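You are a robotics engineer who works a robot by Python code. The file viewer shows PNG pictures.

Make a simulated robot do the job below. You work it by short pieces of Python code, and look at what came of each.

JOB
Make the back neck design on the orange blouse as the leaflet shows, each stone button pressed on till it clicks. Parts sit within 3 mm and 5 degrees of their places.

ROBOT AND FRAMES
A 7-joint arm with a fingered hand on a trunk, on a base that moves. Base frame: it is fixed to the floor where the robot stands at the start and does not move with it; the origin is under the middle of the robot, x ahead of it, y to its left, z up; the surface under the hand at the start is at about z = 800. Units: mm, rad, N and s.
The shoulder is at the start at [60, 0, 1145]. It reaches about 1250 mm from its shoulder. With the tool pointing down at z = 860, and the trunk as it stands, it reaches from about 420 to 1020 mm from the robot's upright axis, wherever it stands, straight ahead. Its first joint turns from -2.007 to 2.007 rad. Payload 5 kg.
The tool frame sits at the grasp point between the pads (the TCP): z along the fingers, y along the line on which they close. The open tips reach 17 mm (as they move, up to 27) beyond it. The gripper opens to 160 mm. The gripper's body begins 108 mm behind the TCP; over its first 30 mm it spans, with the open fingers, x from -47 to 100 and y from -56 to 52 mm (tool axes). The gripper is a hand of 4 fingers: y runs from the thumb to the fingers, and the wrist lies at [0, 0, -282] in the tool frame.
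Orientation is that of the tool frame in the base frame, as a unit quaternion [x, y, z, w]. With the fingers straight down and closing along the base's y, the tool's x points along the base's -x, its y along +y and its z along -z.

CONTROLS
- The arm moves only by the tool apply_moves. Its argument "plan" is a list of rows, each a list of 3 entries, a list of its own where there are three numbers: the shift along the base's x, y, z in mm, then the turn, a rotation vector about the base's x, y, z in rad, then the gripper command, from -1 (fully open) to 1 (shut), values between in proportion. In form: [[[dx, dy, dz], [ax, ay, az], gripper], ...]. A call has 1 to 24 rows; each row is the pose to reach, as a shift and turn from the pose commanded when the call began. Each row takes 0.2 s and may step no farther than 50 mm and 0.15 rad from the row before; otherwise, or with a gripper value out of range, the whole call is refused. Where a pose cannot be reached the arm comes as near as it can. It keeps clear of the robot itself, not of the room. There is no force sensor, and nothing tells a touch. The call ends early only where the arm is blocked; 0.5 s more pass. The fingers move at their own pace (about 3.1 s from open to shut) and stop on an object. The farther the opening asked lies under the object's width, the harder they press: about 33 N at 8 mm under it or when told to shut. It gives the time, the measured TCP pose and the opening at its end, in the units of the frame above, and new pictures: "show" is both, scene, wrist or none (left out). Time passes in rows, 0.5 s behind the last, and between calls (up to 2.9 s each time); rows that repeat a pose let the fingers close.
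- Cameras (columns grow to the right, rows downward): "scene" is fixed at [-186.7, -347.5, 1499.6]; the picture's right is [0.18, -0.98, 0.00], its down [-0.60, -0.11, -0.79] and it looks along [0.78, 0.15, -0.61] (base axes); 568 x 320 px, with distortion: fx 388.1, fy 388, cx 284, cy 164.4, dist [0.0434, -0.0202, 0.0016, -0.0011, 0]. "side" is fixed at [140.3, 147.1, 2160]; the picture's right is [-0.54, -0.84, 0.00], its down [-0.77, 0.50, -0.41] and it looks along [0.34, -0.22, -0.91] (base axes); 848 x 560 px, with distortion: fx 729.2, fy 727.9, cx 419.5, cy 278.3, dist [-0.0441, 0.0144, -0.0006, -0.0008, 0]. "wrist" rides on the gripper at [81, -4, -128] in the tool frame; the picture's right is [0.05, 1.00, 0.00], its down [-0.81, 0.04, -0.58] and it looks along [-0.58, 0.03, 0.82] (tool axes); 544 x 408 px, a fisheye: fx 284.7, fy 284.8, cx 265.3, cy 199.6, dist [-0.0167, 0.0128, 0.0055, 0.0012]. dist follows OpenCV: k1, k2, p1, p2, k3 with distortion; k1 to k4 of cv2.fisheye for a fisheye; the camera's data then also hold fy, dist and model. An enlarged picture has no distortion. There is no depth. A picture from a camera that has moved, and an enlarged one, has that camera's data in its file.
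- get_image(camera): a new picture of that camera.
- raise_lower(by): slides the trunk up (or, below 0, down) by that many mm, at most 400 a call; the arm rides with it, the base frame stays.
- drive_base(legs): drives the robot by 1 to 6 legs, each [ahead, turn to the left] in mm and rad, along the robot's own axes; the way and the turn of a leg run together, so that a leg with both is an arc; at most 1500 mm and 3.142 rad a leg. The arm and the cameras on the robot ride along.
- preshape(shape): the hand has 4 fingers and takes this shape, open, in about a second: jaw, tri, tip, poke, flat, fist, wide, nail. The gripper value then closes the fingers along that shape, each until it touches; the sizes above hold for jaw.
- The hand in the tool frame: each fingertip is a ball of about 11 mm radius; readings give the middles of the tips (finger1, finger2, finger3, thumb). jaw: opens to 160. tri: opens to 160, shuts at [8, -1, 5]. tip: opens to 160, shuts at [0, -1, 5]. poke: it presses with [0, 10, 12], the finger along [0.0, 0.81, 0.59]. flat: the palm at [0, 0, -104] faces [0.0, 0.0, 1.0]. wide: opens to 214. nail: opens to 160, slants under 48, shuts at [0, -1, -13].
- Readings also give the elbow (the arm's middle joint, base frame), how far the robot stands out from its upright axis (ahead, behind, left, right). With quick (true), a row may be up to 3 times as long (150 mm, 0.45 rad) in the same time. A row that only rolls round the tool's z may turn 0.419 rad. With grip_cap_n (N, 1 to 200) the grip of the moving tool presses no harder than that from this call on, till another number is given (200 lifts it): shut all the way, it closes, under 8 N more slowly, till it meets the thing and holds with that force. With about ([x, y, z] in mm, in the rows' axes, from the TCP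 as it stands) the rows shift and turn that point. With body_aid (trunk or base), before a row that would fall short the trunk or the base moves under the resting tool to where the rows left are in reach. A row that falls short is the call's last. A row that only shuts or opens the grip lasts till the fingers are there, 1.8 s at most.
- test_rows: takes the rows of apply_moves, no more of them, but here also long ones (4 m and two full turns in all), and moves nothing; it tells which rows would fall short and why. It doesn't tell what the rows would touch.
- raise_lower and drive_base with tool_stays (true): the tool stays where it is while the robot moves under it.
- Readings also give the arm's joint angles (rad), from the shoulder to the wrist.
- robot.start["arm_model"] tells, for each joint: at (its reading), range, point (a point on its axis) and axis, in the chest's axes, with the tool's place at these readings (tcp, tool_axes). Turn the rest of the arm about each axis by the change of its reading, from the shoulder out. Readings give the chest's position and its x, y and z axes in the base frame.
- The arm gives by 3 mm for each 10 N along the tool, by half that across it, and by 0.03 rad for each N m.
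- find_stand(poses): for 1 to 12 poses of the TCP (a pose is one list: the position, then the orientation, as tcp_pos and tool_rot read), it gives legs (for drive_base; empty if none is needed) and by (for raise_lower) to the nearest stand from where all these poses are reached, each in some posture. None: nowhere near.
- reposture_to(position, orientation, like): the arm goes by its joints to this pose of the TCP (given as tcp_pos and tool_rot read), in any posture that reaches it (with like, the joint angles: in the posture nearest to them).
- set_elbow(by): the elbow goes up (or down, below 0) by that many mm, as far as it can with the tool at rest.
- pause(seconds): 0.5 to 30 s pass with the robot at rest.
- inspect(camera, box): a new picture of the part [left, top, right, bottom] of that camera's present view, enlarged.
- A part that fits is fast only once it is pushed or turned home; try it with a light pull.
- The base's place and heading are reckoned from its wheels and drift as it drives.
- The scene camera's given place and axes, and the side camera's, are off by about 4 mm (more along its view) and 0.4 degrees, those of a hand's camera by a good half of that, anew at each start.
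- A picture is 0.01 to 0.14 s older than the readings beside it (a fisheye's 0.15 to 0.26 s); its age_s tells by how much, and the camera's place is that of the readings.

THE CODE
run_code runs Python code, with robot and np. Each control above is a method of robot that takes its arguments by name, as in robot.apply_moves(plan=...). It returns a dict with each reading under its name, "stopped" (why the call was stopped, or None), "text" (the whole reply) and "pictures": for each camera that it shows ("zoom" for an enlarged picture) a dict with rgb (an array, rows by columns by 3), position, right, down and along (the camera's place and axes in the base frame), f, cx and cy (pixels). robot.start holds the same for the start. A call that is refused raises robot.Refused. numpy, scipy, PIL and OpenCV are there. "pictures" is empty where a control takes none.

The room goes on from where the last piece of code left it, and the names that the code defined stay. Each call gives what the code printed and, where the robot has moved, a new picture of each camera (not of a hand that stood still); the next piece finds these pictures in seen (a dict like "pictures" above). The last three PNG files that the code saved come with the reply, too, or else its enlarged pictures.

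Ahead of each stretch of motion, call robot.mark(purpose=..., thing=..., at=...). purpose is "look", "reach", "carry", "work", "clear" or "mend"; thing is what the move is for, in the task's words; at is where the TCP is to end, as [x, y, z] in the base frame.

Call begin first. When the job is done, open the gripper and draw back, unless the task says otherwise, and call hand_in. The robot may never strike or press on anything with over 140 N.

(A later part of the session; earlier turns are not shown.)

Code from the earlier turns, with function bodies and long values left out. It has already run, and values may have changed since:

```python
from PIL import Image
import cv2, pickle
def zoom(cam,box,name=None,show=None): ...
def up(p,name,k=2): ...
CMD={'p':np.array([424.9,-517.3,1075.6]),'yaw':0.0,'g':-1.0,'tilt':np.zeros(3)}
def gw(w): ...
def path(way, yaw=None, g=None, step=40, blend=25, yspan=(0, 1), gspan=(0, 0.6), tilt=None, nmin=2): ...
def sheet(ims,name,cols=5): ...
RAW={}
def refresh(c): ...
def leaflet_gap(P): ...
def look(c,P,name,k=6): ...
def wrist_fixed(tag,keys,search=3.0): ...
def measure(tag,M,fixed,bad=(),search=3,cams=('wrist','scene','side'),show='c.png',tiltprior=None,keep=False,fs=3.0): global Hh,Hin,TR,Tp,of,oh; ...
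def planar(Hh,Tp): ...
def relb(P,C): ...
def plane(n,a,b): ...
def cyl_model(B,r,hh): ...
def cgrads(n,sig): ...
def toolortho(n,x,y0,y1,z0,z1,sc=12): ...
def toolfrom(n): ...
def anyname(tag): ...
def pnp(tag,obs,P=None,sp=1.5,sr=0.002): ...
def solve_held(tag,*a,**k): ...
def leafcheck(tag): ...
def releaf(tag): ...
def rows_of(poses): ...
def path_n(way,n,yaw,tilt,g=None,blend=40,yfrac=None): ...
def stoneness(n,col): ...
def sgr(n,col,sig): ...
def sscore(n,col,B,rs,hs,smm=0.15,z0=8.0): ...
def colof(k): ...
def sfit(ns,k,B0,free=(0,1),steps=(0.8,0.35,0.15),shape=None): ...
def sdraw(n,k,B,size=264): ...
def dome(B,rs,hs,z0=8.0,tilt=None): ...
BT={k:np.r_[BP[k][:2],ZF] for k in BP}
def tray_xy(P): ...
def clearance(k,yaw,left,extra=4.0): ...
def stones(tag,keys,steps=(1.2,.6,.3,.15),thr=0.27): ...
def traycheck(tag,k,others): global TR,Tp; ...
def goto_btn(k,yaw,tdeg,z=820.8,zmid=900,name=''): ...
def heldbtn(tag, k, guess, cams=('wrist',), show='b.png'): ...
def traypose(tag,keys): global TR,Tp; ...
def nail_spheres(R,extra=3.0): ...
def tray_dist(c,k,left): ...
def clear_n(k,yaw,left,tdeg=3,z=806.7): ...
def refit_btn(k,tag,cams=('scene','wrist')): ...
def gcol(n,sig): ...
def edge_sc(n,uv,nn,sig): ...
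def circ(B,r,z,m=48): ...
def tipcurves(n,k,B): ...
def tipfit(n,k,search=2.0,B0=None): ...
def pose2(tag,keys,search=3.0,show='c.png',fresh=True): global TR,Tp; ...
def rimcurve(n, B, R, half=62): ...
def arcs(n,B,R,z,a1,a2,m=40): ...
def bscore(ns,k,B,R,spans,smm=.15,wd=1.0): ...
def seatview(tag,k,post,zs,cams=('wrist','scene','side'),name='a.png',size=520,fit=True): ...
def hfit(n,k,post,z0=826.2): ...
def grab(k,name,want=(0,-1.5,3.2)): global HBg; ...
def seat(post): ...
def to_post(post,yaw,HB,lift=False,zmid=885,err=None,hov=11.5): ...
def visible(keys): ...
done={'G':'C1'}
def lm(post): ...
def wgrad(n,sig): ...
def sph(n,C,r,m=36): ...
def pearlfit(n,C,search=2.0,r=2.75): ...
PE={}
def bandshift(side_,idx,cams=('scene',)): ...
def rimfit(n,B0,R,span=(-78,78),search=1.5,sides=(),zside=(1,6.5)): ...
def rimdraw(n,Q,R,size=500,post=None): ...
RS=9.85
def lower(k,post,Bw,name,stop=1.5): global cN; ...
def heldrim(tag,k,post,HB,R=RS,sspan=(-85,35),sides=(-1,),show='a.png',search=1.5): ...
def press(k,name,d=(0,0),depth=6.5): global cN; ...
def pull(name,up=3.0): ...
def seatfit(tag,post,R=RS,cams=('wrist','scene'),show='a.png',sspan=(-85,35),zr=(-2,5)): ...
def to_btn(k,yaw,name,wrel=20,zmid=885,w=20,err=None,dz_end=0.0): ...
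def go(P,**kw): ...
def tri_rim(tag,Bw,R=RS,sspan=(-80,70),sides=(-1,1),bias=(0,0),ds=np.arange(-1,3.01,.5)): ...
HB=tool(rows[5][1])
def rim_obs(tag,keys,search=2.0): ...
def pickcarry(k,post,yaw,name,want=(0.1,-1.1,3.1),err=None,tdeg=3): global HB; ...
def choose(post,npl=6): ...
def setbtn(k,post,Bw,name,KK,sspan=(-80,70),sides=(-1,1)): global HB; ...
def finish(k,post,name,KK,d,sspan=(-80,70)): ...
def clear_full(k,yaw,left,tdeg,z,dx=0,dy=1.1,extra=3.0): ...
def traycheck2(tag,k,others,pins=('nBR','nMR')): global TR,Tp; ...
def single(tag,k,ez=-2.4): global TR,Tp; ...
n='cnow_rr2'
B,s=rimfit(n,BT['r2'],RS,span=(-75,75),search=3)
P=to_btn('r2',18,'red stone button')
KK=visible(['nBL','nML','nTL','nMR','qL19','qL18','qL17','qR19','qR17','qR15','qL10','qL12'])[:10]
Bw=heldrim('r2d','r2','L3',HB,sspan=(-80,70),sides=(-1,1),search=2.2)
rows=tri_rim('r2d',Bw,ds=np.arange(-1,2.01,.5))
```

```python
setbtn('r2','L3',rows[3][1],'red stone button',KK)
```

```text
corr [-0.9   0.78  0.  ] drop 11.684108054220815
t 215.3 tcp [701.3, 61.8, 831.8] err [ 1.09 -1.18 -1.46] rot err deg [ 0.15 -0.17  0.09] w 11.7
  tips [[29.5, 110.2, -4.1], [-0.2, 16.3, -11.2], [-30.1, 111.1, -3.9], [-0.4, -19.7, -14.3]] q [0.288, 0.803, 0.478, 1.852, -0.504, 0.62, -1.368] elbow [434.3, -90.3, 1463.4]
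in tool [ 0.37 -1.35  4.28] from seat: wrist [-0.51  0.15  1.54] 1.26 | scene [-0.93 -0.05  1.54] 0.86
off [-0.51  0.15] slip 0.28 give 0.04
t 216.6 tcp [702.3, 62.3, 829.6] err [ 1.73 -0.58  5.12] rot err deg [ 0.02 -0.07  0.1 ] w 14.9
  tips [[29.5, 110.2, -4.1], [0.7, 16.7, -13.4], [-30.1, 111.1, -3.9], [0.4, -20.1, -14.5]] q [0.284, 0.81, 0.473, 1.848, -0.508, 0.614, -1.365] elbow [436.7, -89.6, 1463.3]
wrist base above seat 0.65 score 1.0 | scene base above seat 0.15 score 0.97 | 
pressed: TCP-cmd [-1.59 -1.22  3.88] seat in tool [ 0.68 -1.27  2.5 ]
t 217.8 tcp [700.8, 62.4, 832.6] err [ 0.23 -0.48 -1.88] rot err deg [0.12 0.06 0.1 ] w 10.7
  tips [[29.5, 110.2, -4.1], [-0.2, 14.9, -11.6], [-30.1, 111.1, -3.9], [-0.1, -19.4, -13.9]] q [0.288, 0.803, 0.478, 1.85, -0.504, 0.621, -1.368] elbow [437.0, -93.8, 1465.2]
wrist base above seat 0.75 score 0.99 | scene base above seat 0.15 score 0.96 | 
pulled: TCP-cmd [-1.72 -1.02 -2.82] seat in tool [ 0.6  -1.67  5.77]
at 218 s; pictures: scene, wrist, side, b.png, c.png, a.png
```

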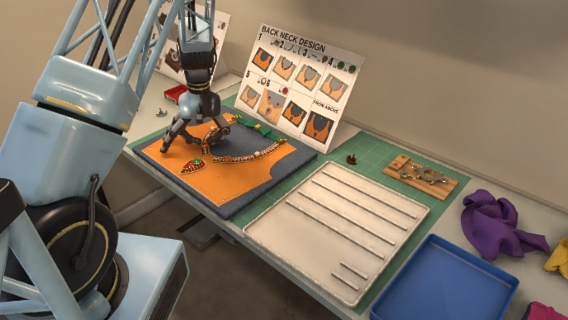

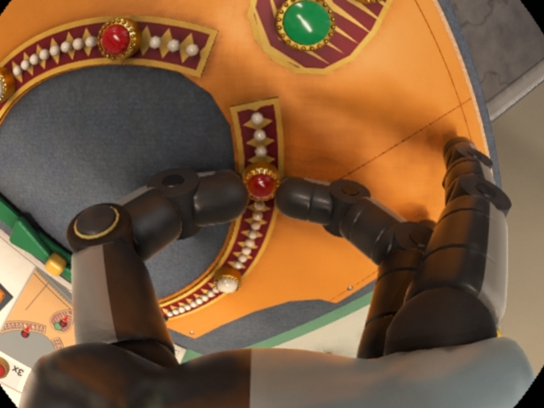

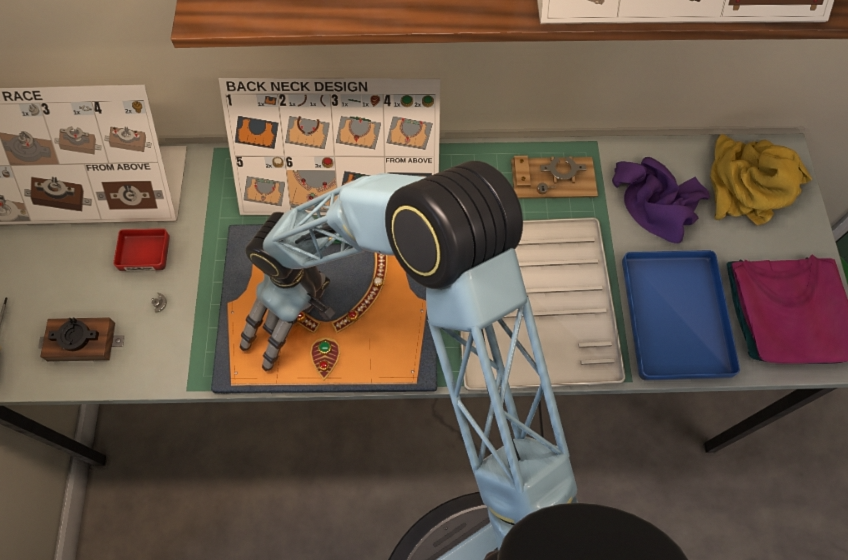

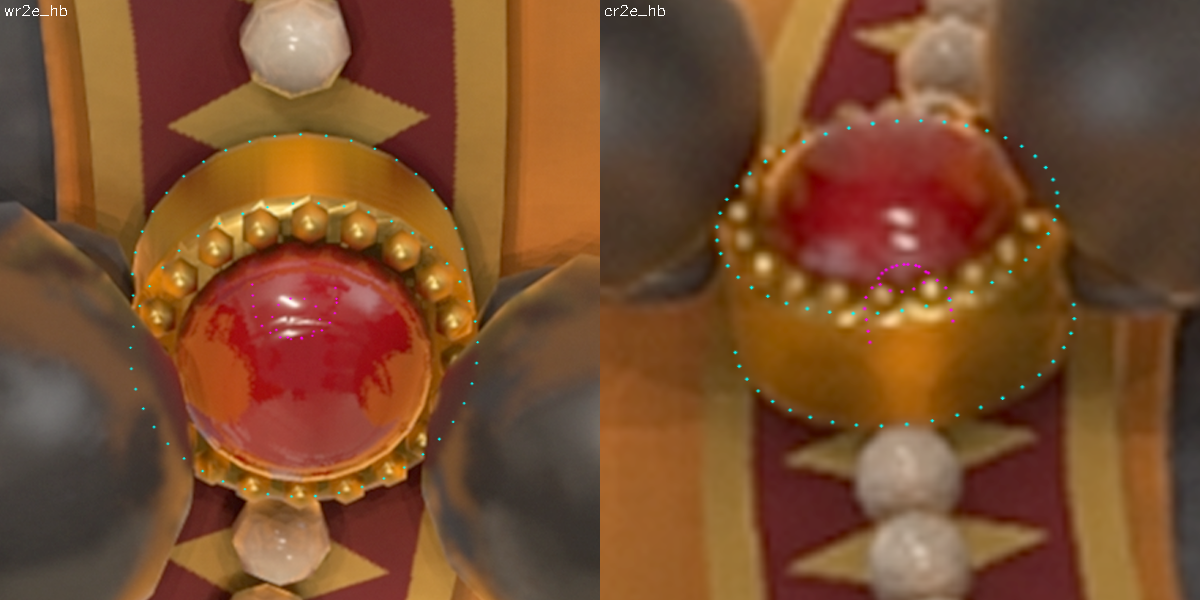

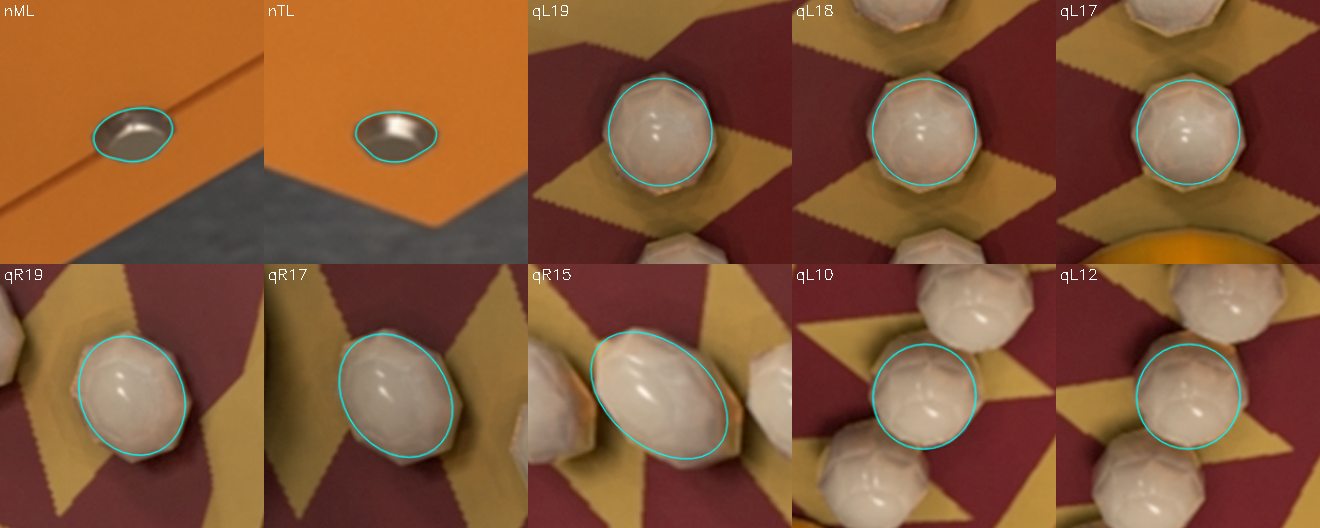

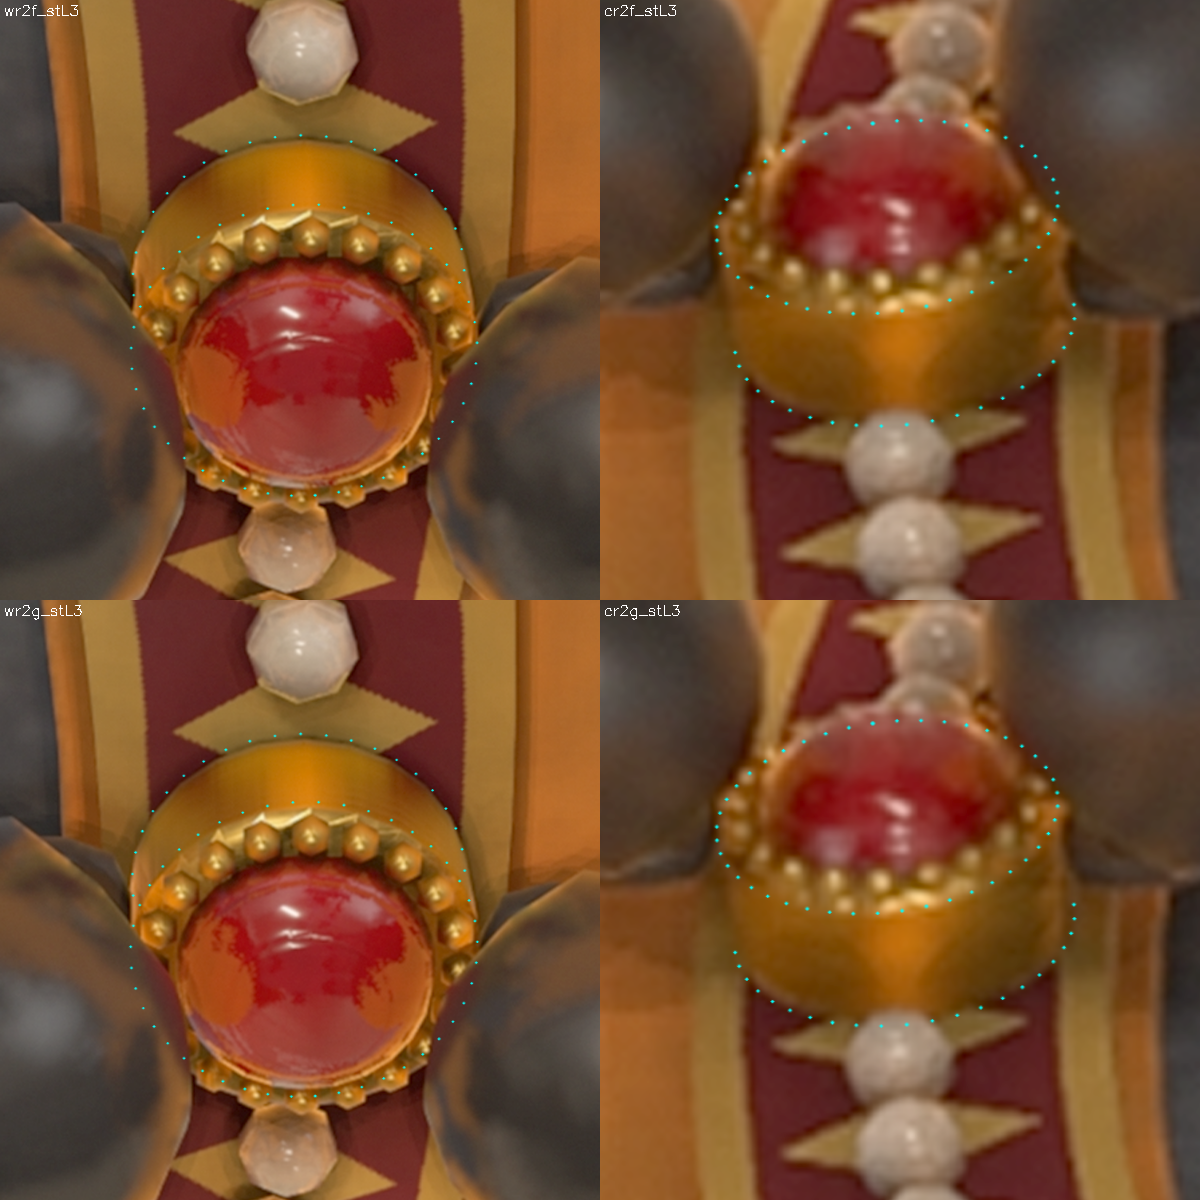

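```python
done['r2']='L3'
c=CMD['p'].copy(); E=np.array([450,-310,965.])
robot.mark(purpose='clear',thing='blouse with the finished back neck design',at=[float(a) for a in E])
pre=[(c+[0,0,dz],CMD['yaw'],gw(20),CMD['tilt']) for dz in (.5,5,15)]
sv=dict(CMD); CMD.update(p=c+[0,0,15],g=gw(20))
P=path([c+[-12,-18,95],E],yaw=-10,tilt=np.zeros(3),g=-1,step=44,yspan=(.15,.95),gspan=(.15,.5),blend=50)
CMD.update(sv); P=pre+P+[P[-1]]*2
go(P,grip_cap_n=200)
for c_ in ['side','scene']: refresh(c_)
ims=[]
for k,post in done.items():
    print(k,post,end=': '); o,i=seatfit('end',post,R=12.7 if k=='G' else RS,cams=('scene','side'),show=None,sspan=(-80,80)); ims+= [cv2.resize(x,(400,400),interpolation=cv2.INTER_AREA) for x in i]
sheet(ims,'a.png',4)
p=zoom('side',[205,70,455,400],'send_all'); up(p,'b.png',1.6)
p=zoom('side',[375,160,445,215],'send_leaflet'); up(p,'c.png',1.2)
```

```text
t 222.9 tcp [449.7, -310.3, 962.9] err [-0.3 -0.3 -2.1] rot err deg [ 0.11 -0.01  0.02] w 159.8
  tips [[29.7, 125.2, -14.9], [0.1, 91.1, 5.9], [-29.9, 123.9, -14.0], [-0.4, -92.0, 4.1]] q [1.066, 0.365, 0.452, 2.213, -0.272, 0.614, -1.815] elbow [177.8, -179.1, 1598.2]
G C1: scene base above seat 0.15 score 1.07 | side base above seat -0.15 score 1.13 | 
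g1 L1: scene base above seat 0.35 score 1.06 | side base above seat 0.45 score 1.0 | 
g2 R1: scene base above seat 4.95 score 0.59 | side base above seat 0.45 score 1.0 | 
w1 L2: scene base above seat -0.3 score 1.29 | side base above seat 0.6 score 0.98 | 
w2 R2: scene base above seat 0.45 score 1.05 | side base above seat 0.65 score 1.04 | 
r1 R3: scene base above seat 0.4 score 1.09 | side base above seat 0.5 score 1.08 | 
r3 C2: scene base above seat 0.4 score 1.14 | side base above seat 0.1 score 1.23 | 
r2 L3: scene base above seat 0.3 score 1.22 | side base above seat 0.45 score 1.13 |
at 223 s; pictures: scene, wrist, side, a.png, b.png, c.png
```

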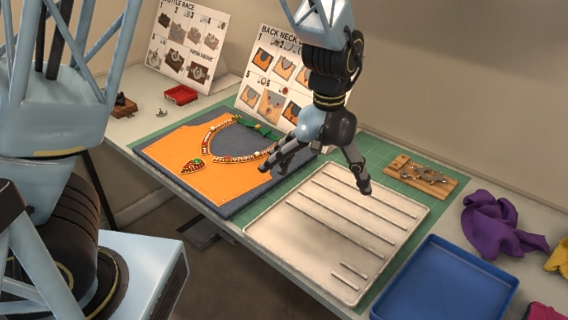

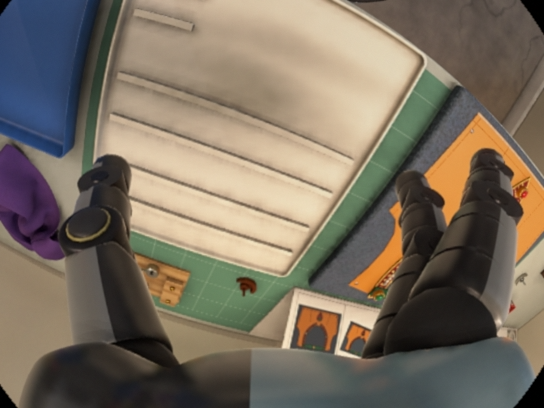

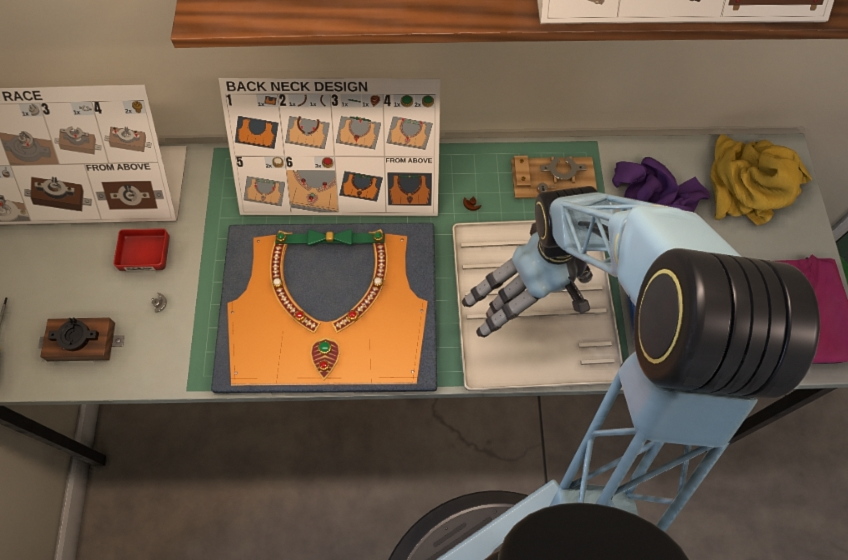

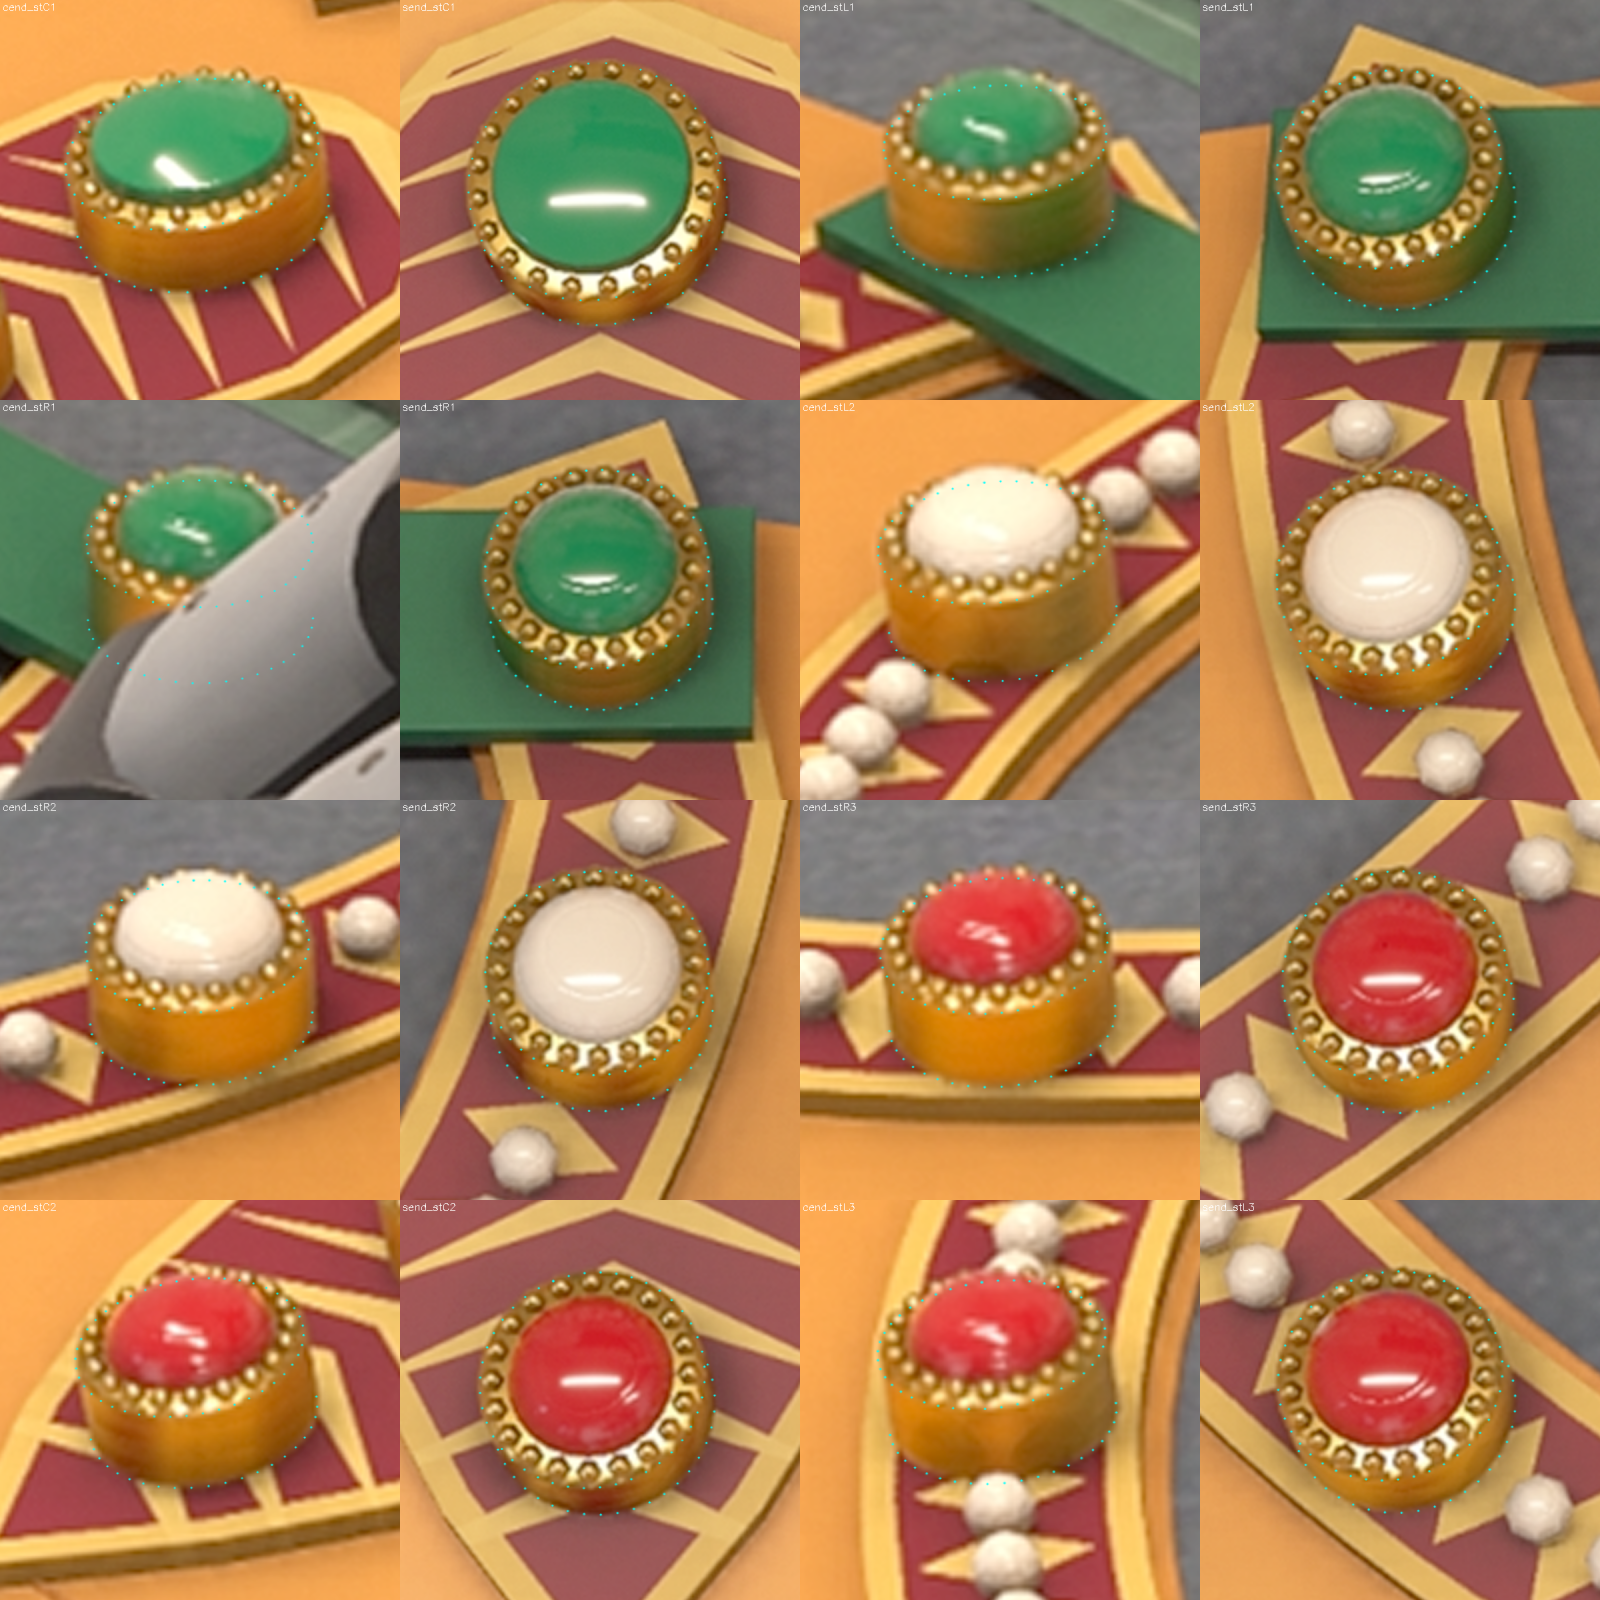

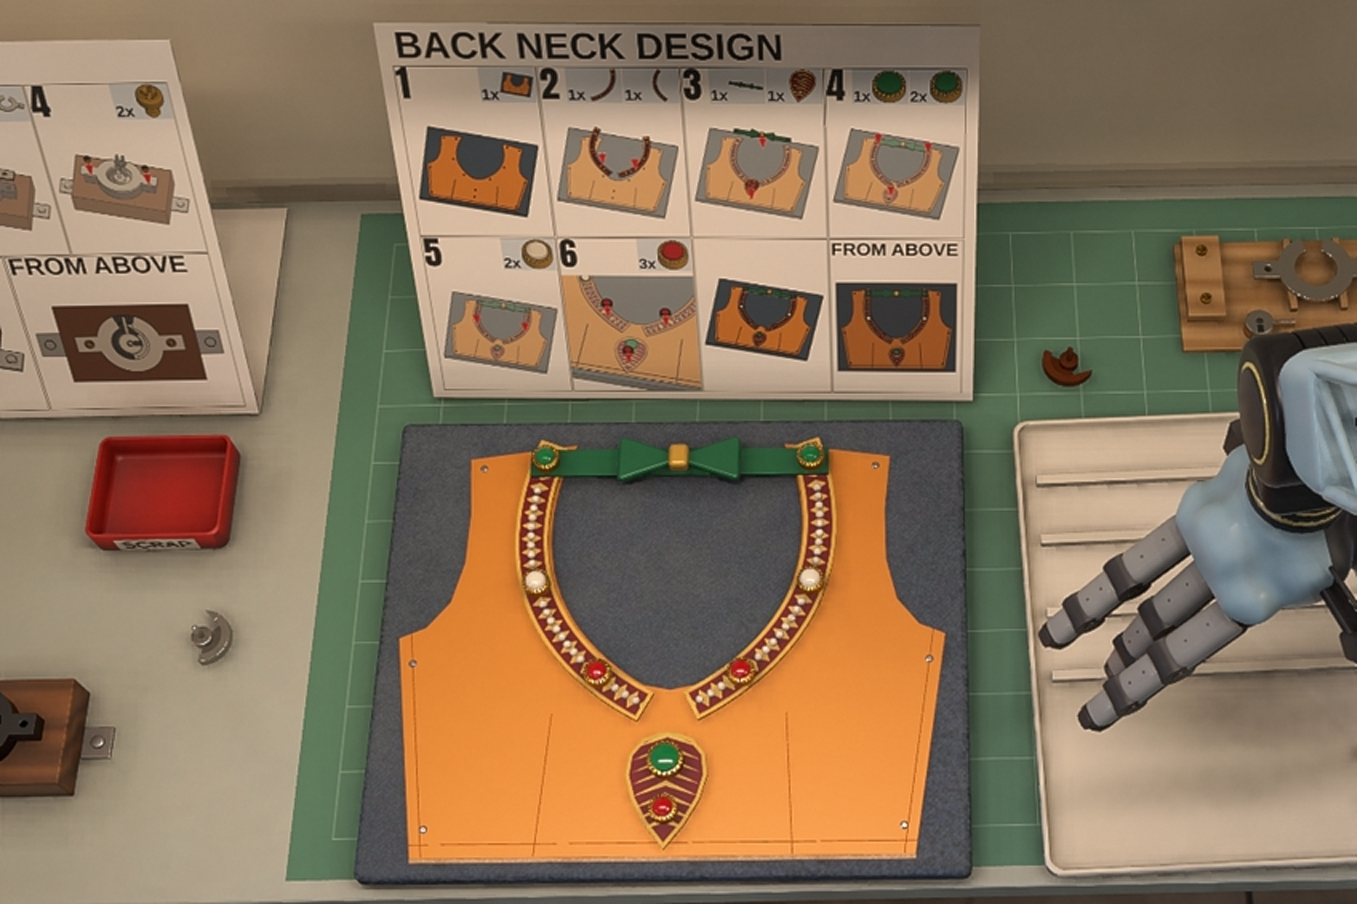

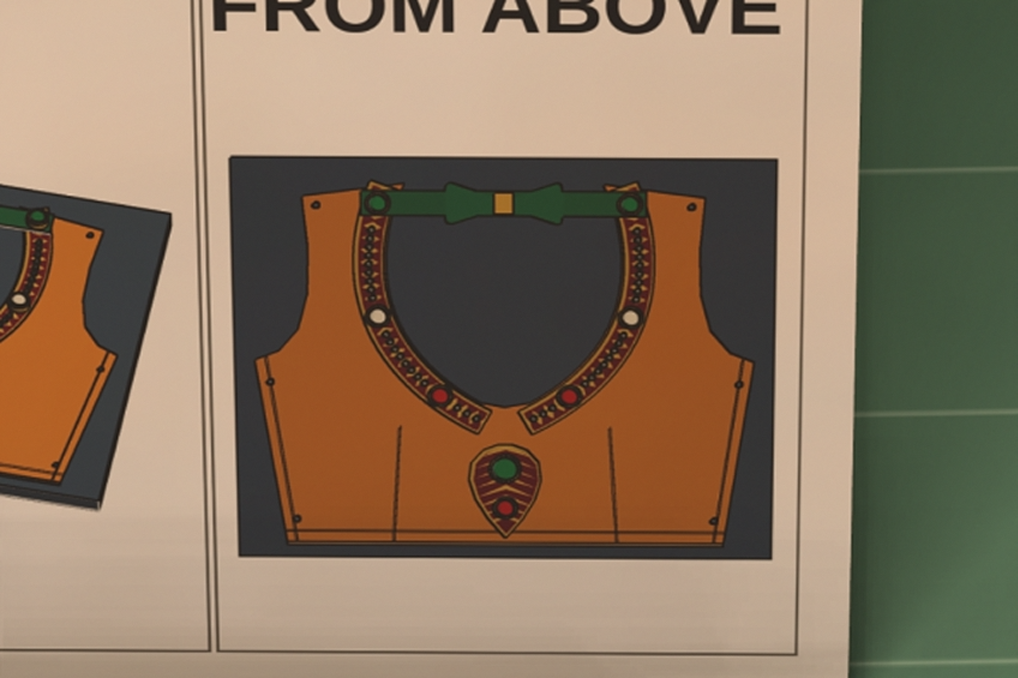

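```python
a=robot.start['pictures']; print(list(a))
ims=[]
for c_ in ['side','scene']:
    if c_ in a:
        s0=a[c_]['rgb']; s1=RAW[c_]['rgb']; d=np.clip(np.abs(cv2.GaussianBlur(s0.astype(np.float32),(0,0),.8)*(s1.mean()/s0.mean())-cv2.GaussianBlur(s1.astype(np.float32),(0,0),.8))*3,0,255).astype(np.uint8)
        Image.fromarray(np.r_[s0,s1,d]).save('a.png' if c_=='side' else 'b.png')
```

```text
['scene', 'wrist', 'side']
at 223 s; pictures: a.png, b.png
```

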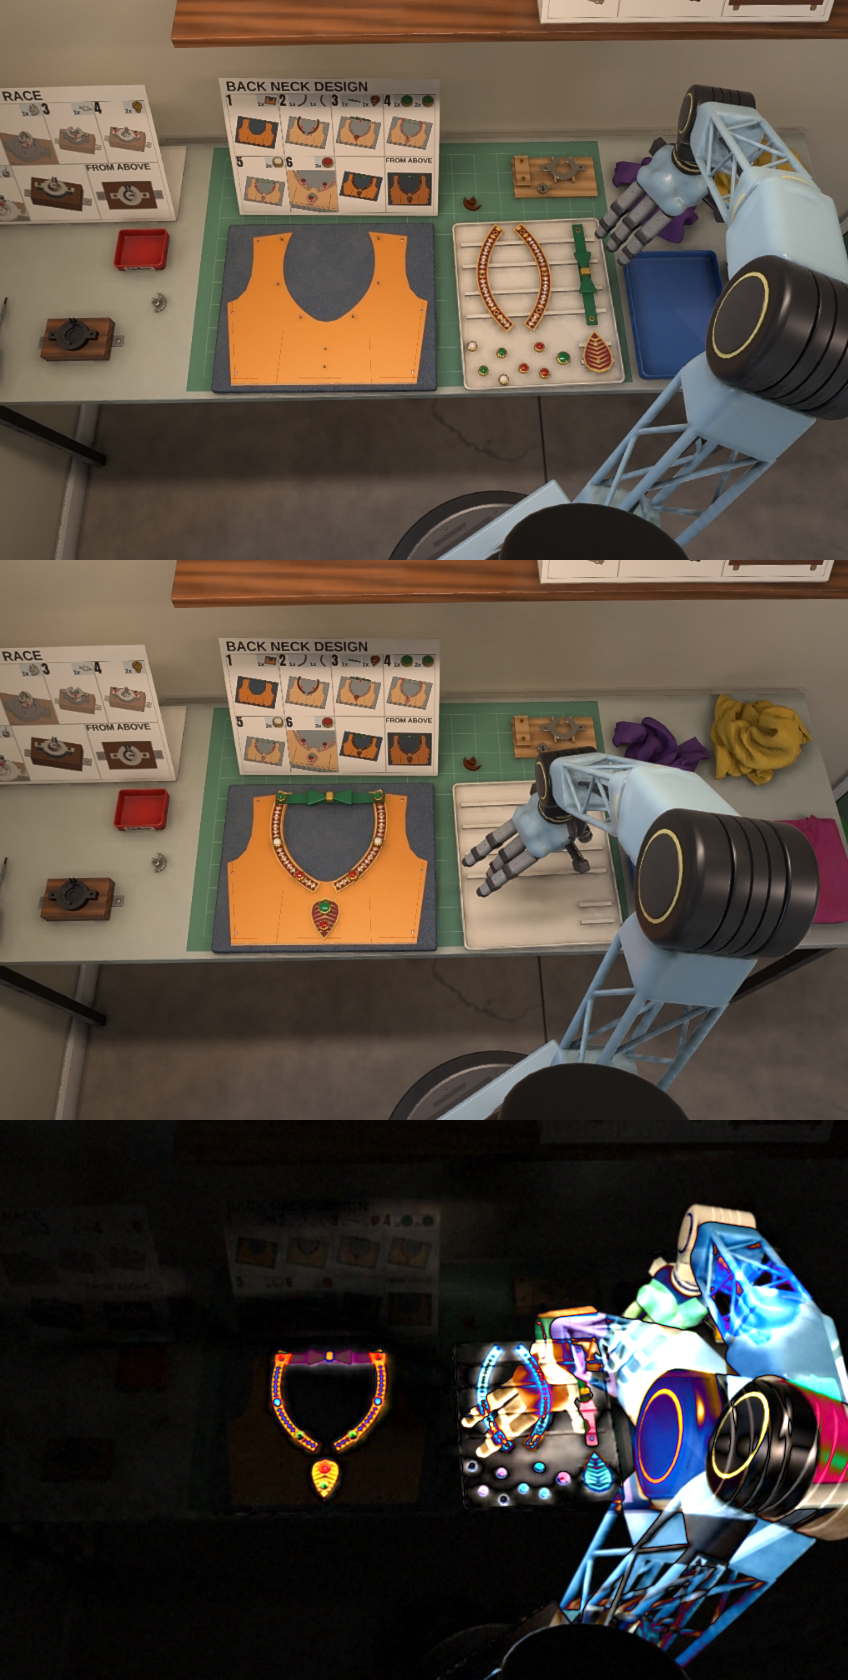

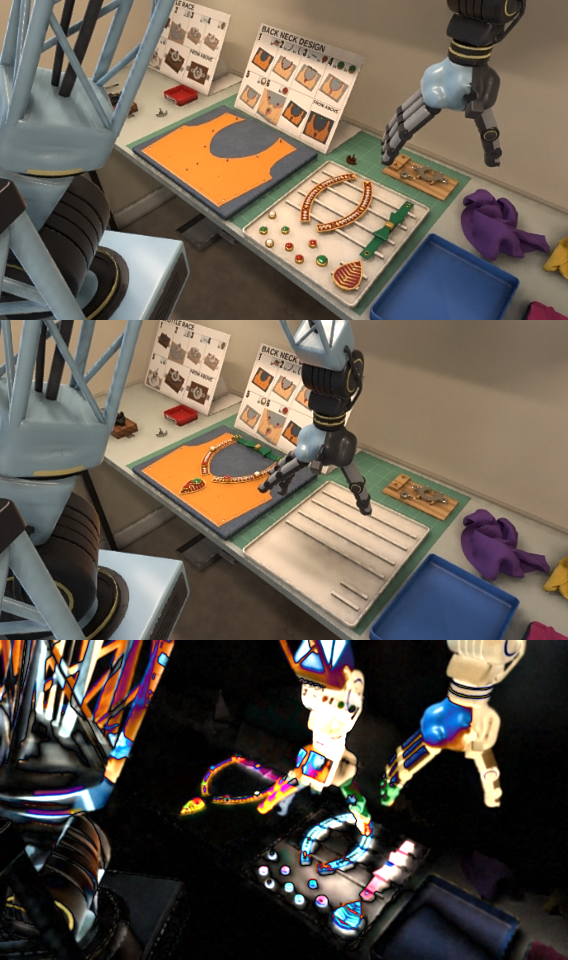

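Request:
hand_in()

```text
Handed in.
```

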